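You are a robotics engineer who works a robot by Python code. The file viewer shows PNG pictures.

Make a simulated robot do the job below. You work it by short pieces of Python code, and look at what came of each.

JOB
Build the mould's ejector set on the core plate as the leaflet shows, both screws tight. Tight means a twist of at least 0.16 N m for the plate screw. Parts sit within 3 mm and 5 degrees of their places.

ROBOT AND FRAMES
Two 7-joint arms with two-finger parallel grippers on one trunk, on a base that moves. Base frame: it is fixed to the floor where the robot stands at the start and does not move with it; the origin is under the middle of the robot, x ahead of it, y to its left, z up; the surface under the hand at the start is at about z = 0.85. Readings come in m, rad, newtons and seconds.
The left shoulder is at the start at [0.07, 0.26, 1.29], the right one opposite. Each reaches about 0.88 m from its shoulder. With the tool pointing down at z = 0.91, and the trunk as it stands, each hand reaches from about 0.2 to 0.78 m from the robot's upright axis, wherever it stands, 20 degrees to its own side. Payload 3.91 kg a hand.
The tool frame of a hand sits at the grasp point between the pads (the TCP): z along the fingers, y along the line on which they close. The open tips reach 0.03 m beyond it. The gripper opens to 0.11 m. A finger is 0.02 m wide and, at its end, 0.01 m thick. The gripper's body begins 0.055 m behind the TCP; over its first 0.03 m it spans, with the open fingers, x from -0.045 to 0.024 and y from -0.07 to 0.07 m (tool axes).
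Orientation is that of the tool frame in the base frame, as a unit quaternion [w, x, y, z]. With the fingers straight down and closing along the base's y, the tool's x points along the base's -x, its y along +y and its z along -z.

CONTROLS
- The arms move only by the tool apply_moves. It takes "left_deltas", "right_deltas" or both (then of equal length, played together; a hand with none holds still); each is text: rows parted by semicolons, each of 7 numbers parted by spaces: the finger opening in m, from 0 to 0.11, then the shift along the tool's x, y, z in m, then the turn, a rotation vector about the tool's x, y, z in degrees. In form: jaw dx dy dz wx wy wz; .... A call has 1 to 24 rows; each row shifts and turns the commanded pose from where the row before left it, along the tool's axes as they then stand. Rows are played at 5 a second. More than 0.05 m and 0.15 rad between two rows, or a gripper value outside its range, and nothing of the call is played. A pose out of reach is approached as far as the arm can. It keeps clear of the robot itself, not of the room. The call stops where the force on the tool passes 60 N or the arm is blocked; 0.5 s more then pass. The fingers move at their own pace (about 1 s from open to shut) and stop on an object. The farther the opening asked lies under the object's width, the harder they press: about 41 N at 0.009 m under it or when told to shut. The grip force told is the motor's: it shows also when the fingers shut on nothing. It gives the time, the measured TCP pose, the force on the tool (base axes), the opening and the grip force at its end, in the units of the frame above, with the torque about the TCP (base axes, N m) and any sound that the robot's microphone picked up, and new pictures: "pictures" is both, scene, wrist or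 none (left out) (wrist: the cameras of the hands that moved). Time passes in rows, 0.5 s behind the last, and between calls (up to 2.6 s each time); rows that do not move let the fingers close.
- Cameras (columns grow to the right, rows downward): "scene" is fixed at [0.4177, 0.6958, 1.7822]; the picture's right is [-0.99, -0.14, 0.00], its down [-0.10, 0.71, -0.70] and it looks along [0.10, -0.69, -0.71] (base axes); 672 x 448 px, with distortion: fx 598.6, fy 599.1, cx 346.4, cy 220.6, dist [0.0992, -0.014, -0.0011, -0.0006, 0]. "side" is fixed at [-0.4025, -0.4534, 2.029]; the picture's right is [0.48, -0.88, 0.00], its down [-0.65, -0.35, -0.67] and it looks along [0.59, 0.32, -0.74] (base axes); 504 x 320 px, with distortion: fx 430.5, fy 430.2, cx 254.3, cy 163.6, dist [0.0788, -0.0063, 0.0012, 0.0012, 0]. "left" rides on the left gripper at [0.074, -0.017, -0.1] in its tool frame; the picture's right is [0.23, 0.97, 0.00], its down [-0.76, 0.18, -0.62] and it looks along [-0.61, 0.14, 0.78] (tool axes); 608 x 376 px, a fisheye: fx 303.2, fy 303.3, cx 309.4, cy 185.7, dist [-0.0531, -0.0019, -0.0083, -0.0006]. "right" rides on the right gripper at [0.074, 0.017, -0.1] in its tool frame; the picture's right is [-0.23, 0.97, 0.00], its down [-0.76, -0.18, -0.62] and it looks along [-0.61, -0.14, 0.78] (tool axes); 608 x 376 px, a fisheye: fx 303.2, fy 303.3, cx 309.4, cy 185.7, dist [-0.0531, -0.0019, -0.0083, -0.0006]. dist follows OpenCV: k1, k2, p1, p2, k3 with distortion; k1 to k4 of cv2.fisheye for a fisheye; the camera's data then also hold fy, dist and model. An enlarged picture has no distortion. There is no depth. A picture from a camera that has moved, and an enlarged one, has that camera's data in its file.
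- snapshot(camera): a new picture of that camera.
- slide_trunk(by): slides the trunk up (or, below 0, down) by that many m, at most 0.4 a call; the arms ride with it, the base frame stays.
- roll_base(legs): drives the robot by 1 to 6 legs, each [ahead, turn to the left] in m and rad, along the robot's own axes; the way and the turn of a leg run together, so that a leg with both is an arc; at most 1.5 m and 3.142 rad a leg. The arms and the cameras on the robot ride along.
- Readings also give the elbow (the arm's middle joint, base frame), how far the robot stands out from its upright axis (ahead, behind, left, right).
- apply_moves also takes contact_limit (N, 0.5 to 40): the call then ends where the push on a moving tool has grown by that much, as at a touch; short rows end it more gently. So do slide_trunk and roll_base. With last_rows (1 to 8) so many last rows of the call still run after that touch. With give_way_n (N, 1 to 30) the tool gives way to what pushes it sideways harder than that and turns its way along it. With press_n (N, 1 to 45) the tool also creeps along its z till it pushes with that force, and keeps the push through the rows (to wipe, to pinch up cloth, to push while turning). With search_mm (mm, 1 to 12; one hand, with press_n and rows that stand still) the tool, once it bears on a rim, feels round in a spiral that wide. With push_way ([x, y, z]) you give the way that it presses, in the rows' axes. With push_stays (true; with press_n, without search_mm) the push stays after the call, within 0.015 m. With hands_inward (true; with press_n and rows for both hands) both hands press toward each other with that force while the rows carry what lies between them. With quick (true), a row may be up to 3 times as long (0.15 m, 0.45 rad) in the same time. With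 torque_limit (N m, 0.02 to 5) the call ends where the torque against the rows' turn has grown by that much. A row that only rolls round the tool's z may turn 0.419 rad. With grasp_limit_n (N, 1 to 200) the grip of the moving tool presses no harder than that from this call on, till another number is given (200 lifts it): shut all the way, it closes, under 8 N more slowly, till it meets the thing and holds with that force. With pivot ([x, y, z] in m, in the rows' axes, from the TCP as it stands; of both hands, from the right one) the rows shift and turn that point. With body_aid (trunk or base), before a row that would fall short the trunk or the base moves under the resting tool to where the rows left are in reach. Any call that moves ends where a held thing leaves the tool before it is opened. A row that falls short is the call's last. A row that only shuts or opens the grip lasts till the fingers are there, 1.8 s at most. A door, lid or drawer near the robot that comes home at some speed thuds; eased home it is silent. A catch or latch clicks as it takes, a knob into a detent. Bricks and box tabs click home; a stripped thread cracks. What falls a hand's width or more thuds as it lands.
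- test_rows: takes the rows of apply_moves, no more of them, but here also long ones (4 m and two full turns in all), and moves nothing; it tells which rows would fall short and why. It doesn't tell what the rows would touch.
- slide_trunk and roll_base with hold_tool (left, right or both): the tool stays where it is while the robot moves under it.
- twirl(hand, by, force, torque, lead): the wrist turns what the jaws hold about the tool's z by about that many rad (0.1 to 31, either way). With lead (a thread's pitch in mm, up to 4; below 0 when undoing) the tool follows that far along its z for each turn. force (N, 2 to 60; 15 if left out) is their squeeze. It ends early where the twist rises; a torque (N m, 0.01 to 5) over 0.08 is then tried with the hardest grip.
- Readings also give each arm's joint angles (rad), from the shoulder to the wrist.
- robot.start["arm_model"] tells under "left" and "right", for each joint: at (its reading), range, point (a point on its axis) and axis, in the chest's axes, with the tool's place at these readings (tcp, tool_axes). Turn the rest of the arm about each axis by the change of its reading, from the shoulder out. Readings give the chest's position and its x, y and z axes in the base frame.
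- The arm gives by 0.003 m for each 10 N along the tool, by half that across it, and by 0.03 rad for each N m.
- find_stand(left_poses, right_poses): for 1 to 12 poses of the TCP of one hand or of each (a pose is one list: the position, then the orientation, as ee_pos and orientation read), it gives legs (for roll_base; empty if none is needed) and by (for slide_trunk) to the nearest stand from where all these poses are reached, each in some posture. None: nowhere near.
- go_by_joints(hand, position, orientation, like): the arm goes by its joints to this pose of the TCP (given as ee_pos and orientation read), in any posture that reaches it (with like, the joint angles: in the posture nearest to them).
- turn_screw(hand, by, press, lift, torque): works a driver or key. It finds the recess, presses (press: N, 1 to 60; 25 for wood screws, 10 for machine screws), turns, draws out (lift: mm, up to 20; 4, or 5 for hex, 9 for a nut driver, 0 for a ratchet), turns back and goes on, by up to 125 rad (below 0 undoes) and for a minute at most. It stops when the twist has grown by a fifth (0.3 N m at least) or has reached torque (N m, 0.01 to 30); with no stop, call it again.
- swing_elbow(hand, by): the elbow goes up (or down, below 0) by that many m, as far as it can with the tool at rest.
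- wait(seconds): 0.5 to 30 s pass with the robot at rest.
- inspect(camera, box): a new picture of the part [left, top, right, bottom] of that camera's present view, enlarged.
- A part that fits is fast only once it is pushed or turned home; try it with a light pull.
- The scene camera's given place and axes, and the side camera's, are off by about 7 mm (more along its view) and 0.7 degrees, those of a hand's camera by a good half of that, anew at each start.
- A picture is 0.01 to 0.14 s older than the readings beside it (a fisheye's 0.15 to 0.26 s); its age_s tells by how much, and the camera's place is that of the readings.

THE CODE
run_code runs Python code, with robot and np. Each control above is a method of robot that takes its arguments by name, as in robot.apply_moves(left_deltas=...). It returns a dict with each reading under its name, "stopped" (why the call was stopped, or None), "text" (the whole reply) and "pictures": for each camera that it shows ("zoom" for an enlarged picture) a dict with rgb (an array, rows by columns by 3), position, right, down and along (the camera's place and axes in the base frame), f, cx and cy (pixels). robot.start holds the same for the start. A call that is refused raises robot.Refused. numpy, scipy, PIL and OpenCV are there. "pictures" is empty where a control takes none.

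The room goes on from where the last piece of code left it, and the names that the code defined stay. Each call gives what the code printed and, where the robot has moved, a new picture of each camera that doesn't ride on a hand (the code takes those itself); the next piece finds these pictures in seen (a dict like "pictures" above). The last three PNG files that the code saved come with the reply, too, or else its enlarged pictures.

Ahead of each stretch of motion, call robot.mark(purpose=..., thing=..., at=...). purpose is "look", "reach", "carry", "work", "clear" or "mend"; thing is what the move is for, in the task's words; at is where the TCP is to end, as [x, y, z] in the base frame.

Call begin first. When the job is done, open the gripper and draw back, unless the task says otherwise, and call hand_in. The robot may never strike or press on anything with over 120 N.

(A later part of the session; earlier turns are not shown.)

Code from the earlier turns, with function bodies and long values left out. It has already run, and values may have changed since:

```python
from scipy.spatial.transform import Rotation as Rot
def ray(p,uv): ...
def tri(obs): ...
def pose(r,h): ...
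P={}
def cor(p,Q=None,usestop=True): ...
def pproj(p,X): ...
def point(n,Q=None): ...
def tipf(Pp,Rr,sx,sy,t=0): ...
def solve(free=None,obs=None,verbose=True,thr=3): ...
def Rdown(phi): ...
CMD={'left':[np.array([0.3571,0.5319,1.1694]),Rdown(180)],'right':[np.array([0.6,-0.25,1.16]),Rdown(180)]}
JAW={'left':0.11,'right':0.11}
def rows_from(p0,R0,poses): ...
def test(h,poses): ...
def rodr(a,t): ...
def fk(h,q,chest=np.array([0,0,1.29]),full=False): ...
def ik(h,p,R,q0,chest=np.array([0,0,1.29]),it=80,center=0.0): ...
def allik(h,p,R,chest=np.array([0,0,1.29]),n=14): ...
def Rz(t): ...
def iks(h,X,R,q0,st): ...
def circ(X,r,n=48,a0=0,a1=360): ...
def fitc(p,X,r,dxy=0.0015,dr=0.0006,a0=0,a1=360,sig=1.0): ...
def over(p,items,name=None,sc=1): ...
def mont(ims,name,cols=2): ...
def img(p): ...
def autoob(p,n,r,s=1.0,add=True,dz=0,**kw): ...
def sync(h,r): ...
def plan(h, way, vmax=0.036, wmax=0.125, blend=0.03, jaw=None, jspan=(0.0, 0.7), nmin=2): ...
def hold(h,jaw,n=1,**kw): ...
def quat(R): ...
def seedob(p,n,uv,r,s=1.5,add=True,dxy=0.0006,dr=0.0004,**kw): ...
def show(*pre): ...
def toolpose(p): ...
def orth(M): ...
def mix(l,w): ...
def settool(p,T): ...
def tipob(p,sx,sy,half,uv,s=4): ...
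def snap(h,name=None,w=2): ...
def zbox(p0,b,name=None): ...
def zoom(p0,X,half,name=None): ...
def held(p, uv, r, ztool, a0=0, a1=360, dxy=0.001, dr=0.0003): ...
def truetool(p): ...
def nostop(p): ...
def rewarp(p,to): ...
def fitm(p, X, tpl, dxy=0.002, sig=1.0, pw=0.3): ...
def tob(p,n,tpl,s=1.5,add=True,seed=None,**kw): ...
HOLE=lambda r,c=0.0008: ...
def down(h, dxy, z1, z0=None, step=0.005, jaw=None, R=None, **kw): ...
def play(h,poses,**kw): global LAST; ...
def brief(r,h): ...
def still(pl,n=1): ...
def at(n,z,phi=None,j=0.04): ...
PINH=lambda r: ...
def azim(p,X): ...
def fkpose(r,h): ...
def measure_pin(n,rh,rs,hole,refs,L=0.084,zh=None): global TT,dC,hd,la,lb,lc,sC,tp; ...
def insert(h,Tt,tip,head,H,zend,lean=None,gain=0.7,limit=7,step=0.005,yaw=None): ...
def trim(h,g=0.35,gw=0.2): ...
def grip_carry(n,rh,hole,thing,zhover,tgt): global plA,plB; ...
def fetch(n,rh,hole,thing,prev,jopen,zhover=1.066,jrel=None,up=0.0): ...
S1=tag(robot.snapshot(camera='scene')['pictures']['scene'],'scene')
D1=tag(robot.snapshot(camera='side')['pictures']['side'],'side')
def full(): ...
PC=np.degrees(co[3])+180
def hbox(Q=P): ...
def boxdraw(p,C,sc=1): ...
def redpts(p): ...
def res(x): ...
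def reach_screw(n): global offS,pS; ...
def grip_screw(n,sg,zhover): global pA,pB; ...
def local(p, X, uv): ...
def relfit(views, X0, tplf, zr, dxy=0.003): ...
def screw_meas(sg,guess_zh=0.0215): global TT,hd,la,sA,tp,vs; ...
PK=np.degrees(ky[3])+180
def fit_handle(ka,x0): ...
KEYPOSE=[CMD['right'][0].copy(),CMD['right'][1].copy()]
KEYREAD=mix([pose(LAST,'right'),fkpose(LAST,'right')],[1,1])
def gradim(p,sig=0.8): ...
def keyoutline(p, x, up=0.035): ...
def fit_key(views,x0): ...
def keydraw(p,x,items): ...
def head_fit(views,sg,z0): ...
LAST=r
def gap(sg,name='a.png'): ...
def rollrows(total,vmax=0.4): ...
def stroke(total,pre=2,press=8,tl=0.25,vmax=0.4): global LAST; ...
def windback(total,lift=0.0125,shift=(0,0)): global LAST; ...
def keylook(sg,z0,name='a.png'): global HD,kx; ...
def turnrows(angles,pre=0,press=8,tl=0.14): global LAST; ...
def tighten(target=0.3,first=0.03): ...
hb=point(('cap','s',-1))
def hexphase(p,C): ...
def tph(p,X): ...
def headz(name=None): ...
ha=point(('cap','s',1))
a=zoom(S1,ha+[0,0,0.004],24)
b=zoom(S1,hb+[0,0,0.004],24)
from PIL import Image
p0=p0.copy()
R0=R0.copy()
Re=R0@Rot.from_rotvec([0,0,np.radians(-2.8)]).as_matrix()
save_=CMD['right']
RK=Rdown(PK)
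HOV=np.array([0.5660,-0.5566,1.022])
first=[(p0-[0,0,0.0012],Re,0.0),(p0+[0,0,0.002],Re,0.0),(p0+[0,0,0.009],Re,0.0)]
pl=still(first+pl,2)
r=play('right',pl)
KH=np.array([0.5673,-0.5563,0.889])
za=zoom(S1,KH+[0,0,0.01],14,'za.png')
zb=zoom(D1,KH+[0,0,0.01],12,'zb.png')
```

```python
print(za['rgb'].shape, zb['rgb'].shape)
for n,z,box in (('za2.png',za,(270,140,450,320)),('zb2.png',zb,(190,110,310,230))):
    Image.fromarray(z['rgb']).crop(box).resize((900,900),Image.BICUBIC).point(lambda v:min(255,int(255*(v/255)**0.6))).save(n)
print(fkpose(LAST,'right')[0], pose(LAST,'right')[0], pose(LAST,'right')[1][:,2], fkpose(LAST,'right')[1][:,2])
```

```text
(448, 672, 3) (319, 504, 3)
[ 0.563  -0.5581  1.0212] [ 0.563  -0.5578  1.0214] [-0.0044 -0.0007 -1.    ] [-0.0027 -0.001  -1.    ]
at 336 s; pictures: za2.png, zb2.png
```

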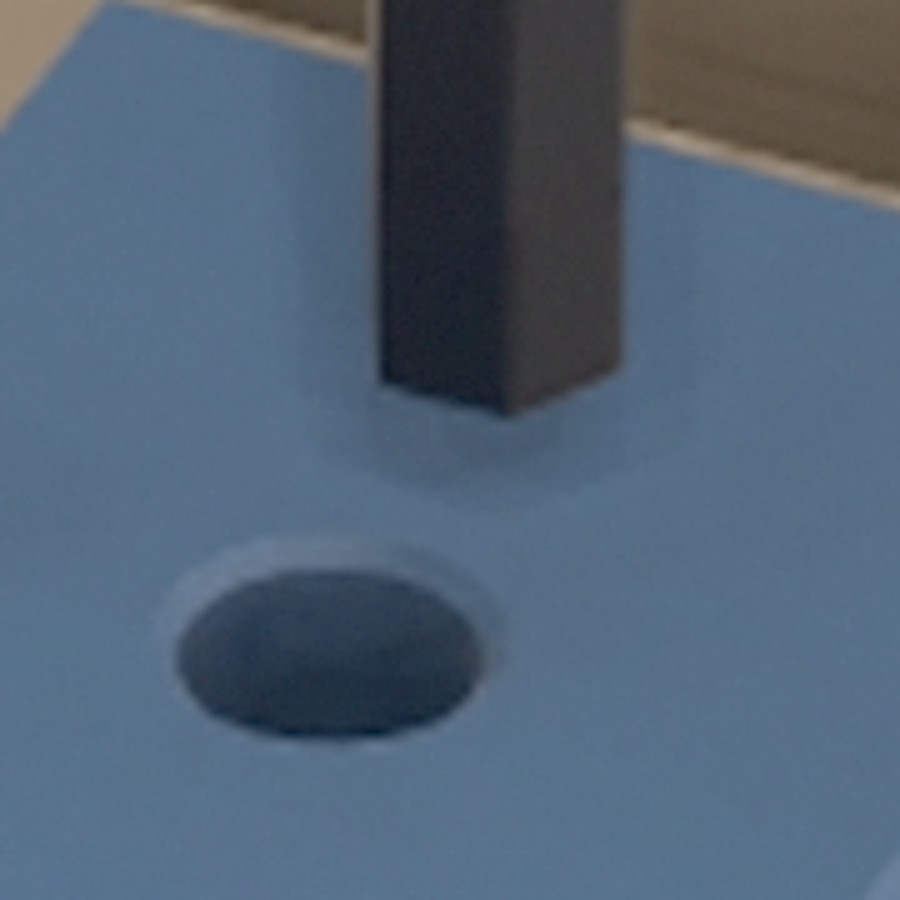

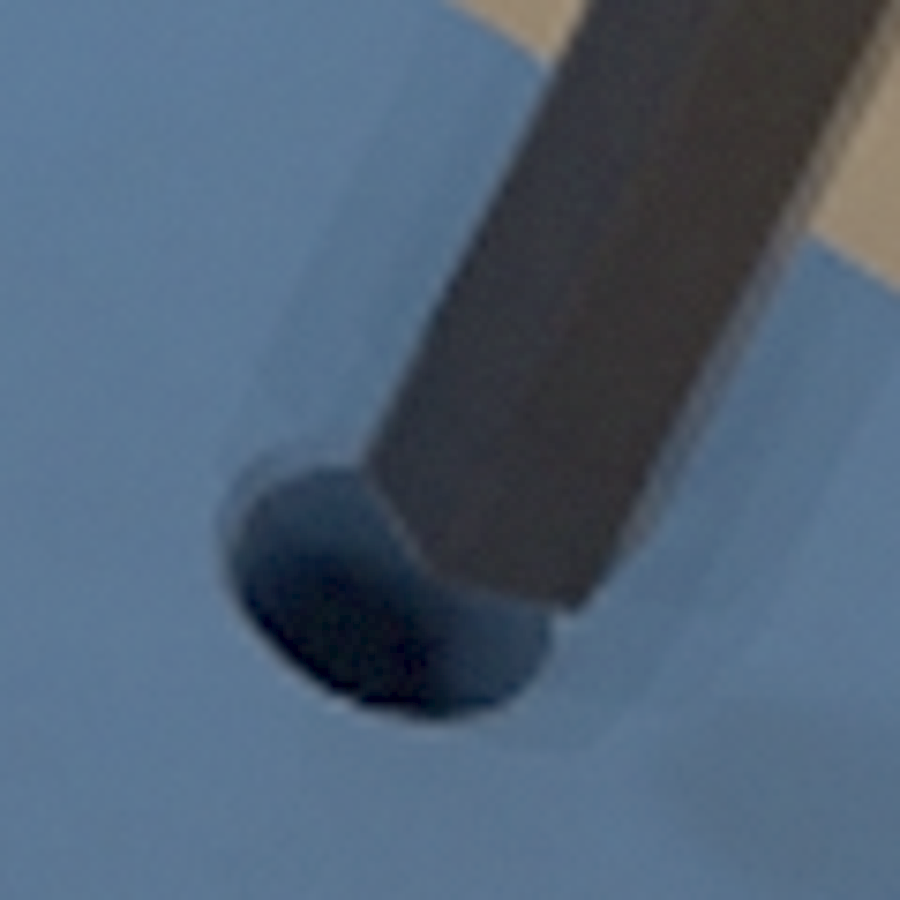

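```python
def tri2(obs):
    A=np.zeros((3,3));b=np.zeros(3)
    for p,uv in obs:
        q=cor(p); d=ray(q,uv)[0]; M=np.eye(3)-np.outer(d,d); A+=M; b+=M@q['position']
    X=np.linalg.solve(A,b); return X,[np.round(pproj(cor(p),X[None])[0]-uv,1) for p,uv in obs]
fa=lambda u,v: np.array([270+u/5-0.5,140+v/5-0.5]); fb=lambda u,v: np.array([190+u/7.5-0.5,110+v/7.5-0.5])
Xh,e1=tri2([(za,fa(333,638)),(zb,fb(392,578))]); Xt,e2=tri2([(za,fa(495,330)),(zb,fb(508,510))])
print(Xh,e1,Xt,e2,(Xh-Xt)*1000)
pm,Rm=mix([pose(LAST,'right'),fkpose(LAST,'right')],[1,1]); tip=pm+Rm@np.array([-0.0005,0.0001,0.1217]); print('tip by readings',tip, 'grasp-time tip', KEYREAD[0]+KEYREAD[1]@np.array([-0.0005,0.0001,0.1217]))
```

```text
[ 0.5675 -0.5565  0.889 ] [array([-0.1, -0.1]), array([-0.1,  0.1])] [ 0.5625 -0.5581  0.9002] [array([0.3, 0.4]), array([ 0.2, -0.3])] [  5.003    1.6201 -11.1537]
tip by readings [ 0.5626 -0.5575  0.8996] grasp-time tip [ 0.5667 -0.556   0.8532]
at 336 s; pictures: none, as the robot has not moved
```

```python
p,R=CMD['right']; xy=p[:2]+np.array([0.0049,0.0015])
pl=[(np.r_[p[:2]+0.6*(xy-p[:2]),p[2]-0.002],R,0.0),(np.r_[xy,p[2]-0.005],R,0.0)]+[(np.r_[xy,z],R,0.0) for z in np.linspace(p[2]-0.008,0.9745,10)]
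r=play('right',pl,contact_limit=5)
print(r['stopped'])
za=zoom(S1,KH+[0,0,0.04],40,'za.png')
```

```text
right t 339.1 pos [ 0.5665 -0.5565  0.9756] err mm [-4.4 -1.4  1.1] rot mrad [ -1.2   1.6 -10.8] F [1.6, -0.1, 1.1] M [0.02, -0.07, -0.02] open 0.0177 grip 41.1
None
at 339 s; pictures: scene, side, za.png
```

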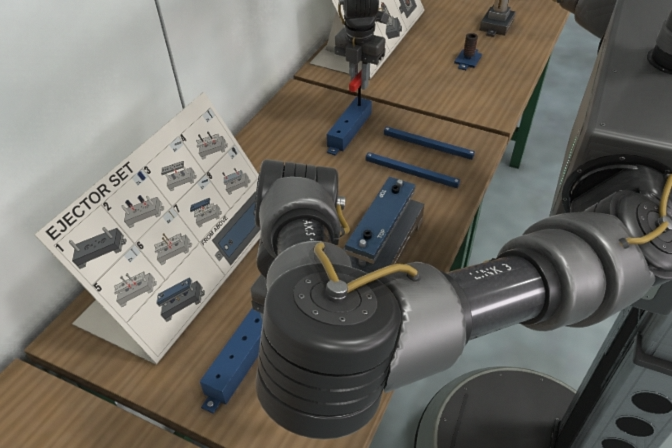

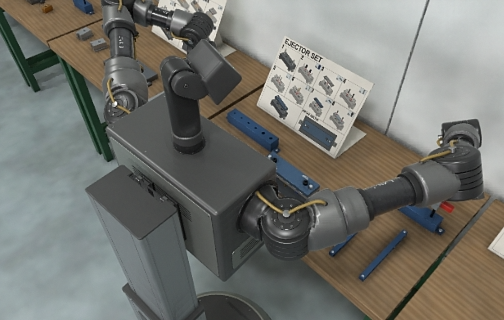

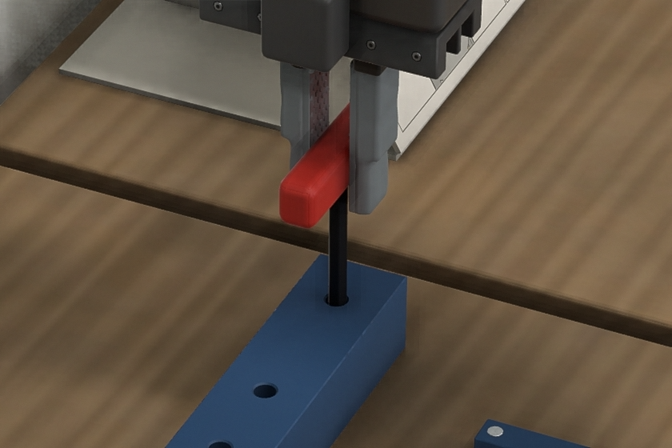

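```python
p,R=CMD['right']
robot.mark(purpose='clear',thing='hex key',at=[0.53,-0.53,1.08])
q=p+np.array([-0.0005,0,-0.001])
op=[(q,R,0.022),(q,R,0.034),(q,R,0.044),(q,R,0.046)]
CMD['right']=[q,R]; JAW['right']=0.046
up=plan('right',[(q+[0,0,0.06],None,0.02),(q+[-0.04,0.025,0.107],R)],vmax=0.03,jaw=0.08,jspan=(0.3,1.0))
CMD['right']=[p,R]; JAW['right']=0.0
r=play('right',still(op+up,1))
print(r['stopped'],[l for l in r['text'].split('\n') if 'sound' in l.lower()])
za=zoom(S1,KH+[0,0,0.04],40,'za.png')
zb=zoom(S1,(ha+hb)/2-[0,0,0.03],60,'zb.png')
zc=zoom(D1,(ha+hb)/2-[0,0,0.03],40,'zc.png')
```

```text
right t 342.2 pos [ 0.5266 -0.5327  1.0817] err mm [-3.8 -2.6  1.2] rot mrad [  3.2   2.4 -10.8] F [-0.7, -0.4, -0.1] M [0.05, -0.01, 0.0] open 0.0804 grip 0.1
None []
at 342 s; pictures: scene, side, za.png, zb.png, zc.png
```

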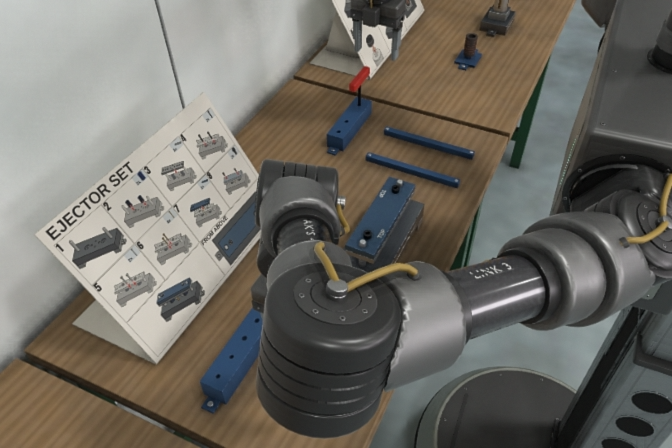

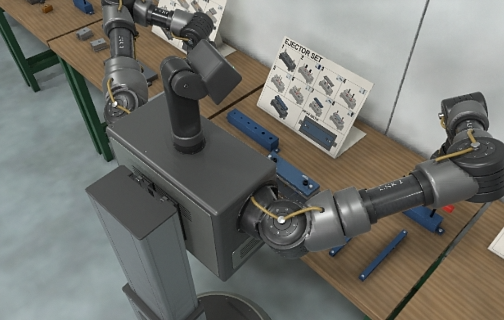

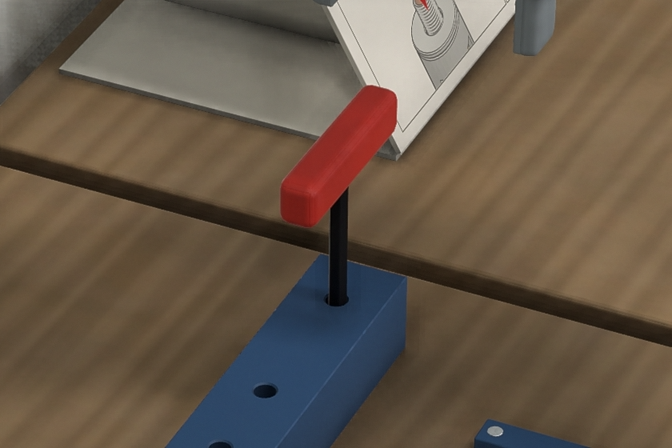

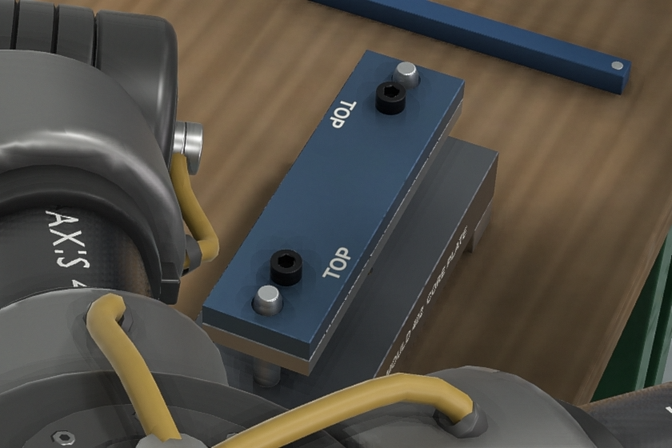

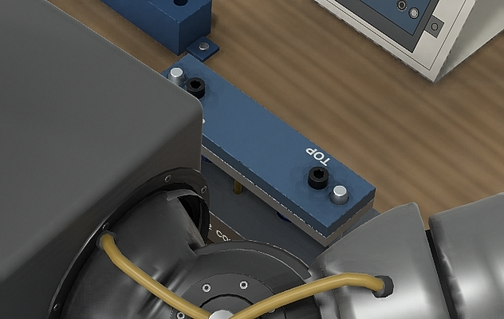

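```python
a=robot.inspect(camera='side',box=[250,55,375,165])['pictures']['zoom']['rgb']
b=robot.inspect(camera='scene',box=[120,110,300,330])['pictures']['zoom']['rgb']
Image.fromarray(a).resize((a.shape[1]*2,a.shape[0]*2),Image.BICUBIC).save('lf.png')
l=snap('left'); rr=snap('right')
Image.fromarray(np.hstack([l['rgb'],rr['rgb']])).save('hands.png')
c=(ha+hb)/2-[0,0,0.035]
try:
    z=zoom(l,c,60); Image.fromarray(z['rgb']).save('lz.png')
except Exception as e: print(e)
print(gap(1,'g1.png') if False else '')
```

```text
at 342 s; pictures: lf.png, hands.png, lz.png
```

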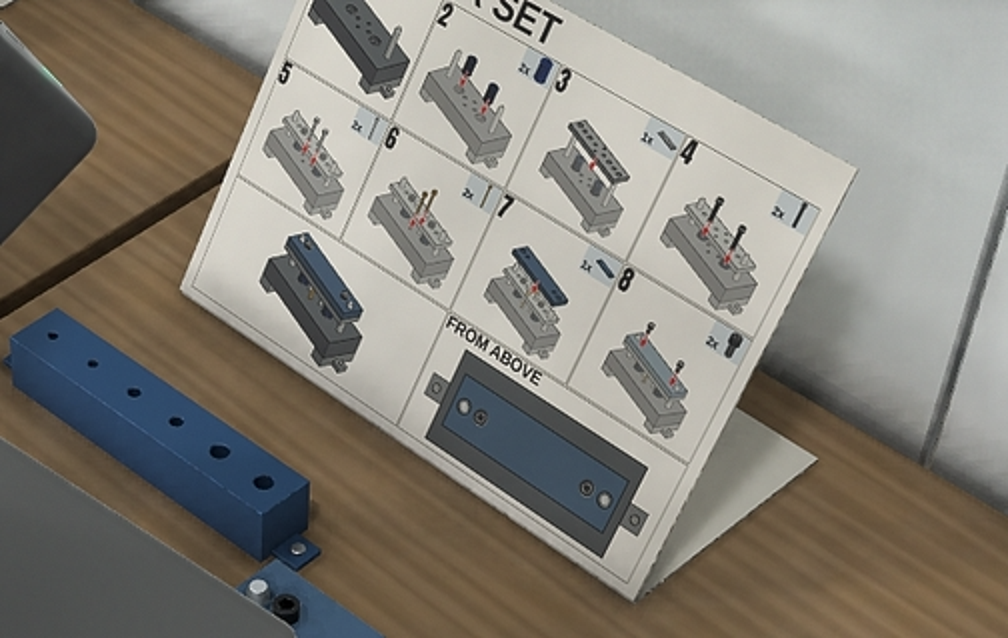

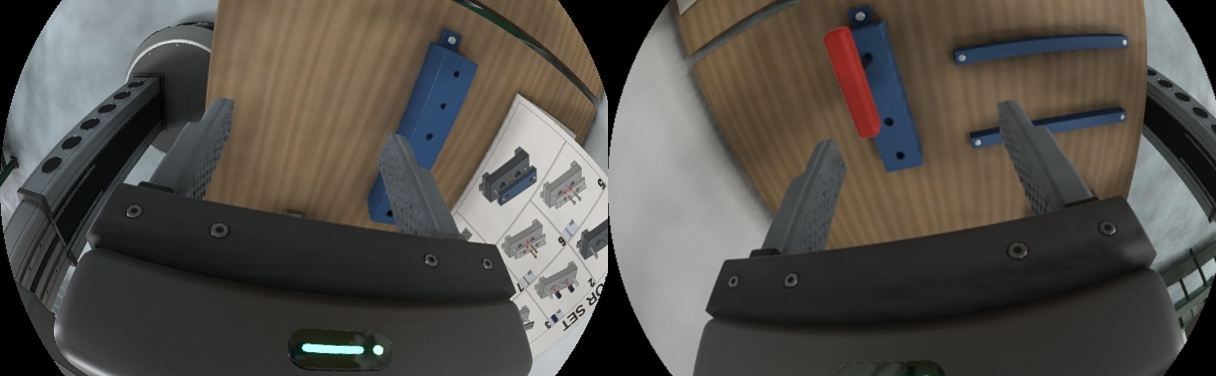

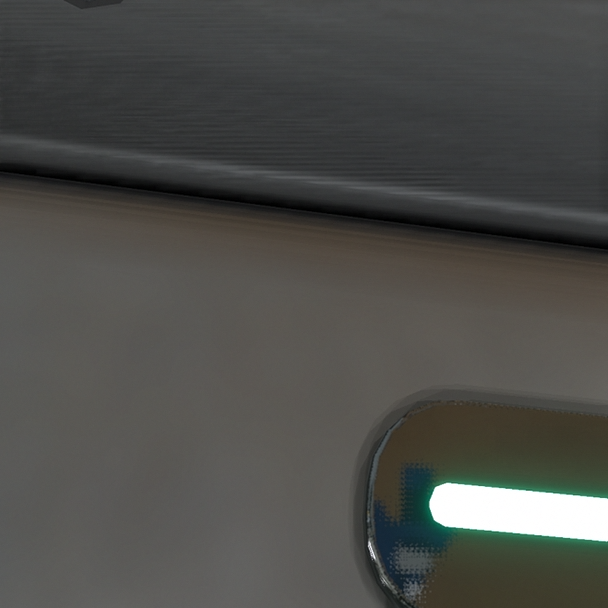

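Request:
hand_in()

```text
Handed in.
```

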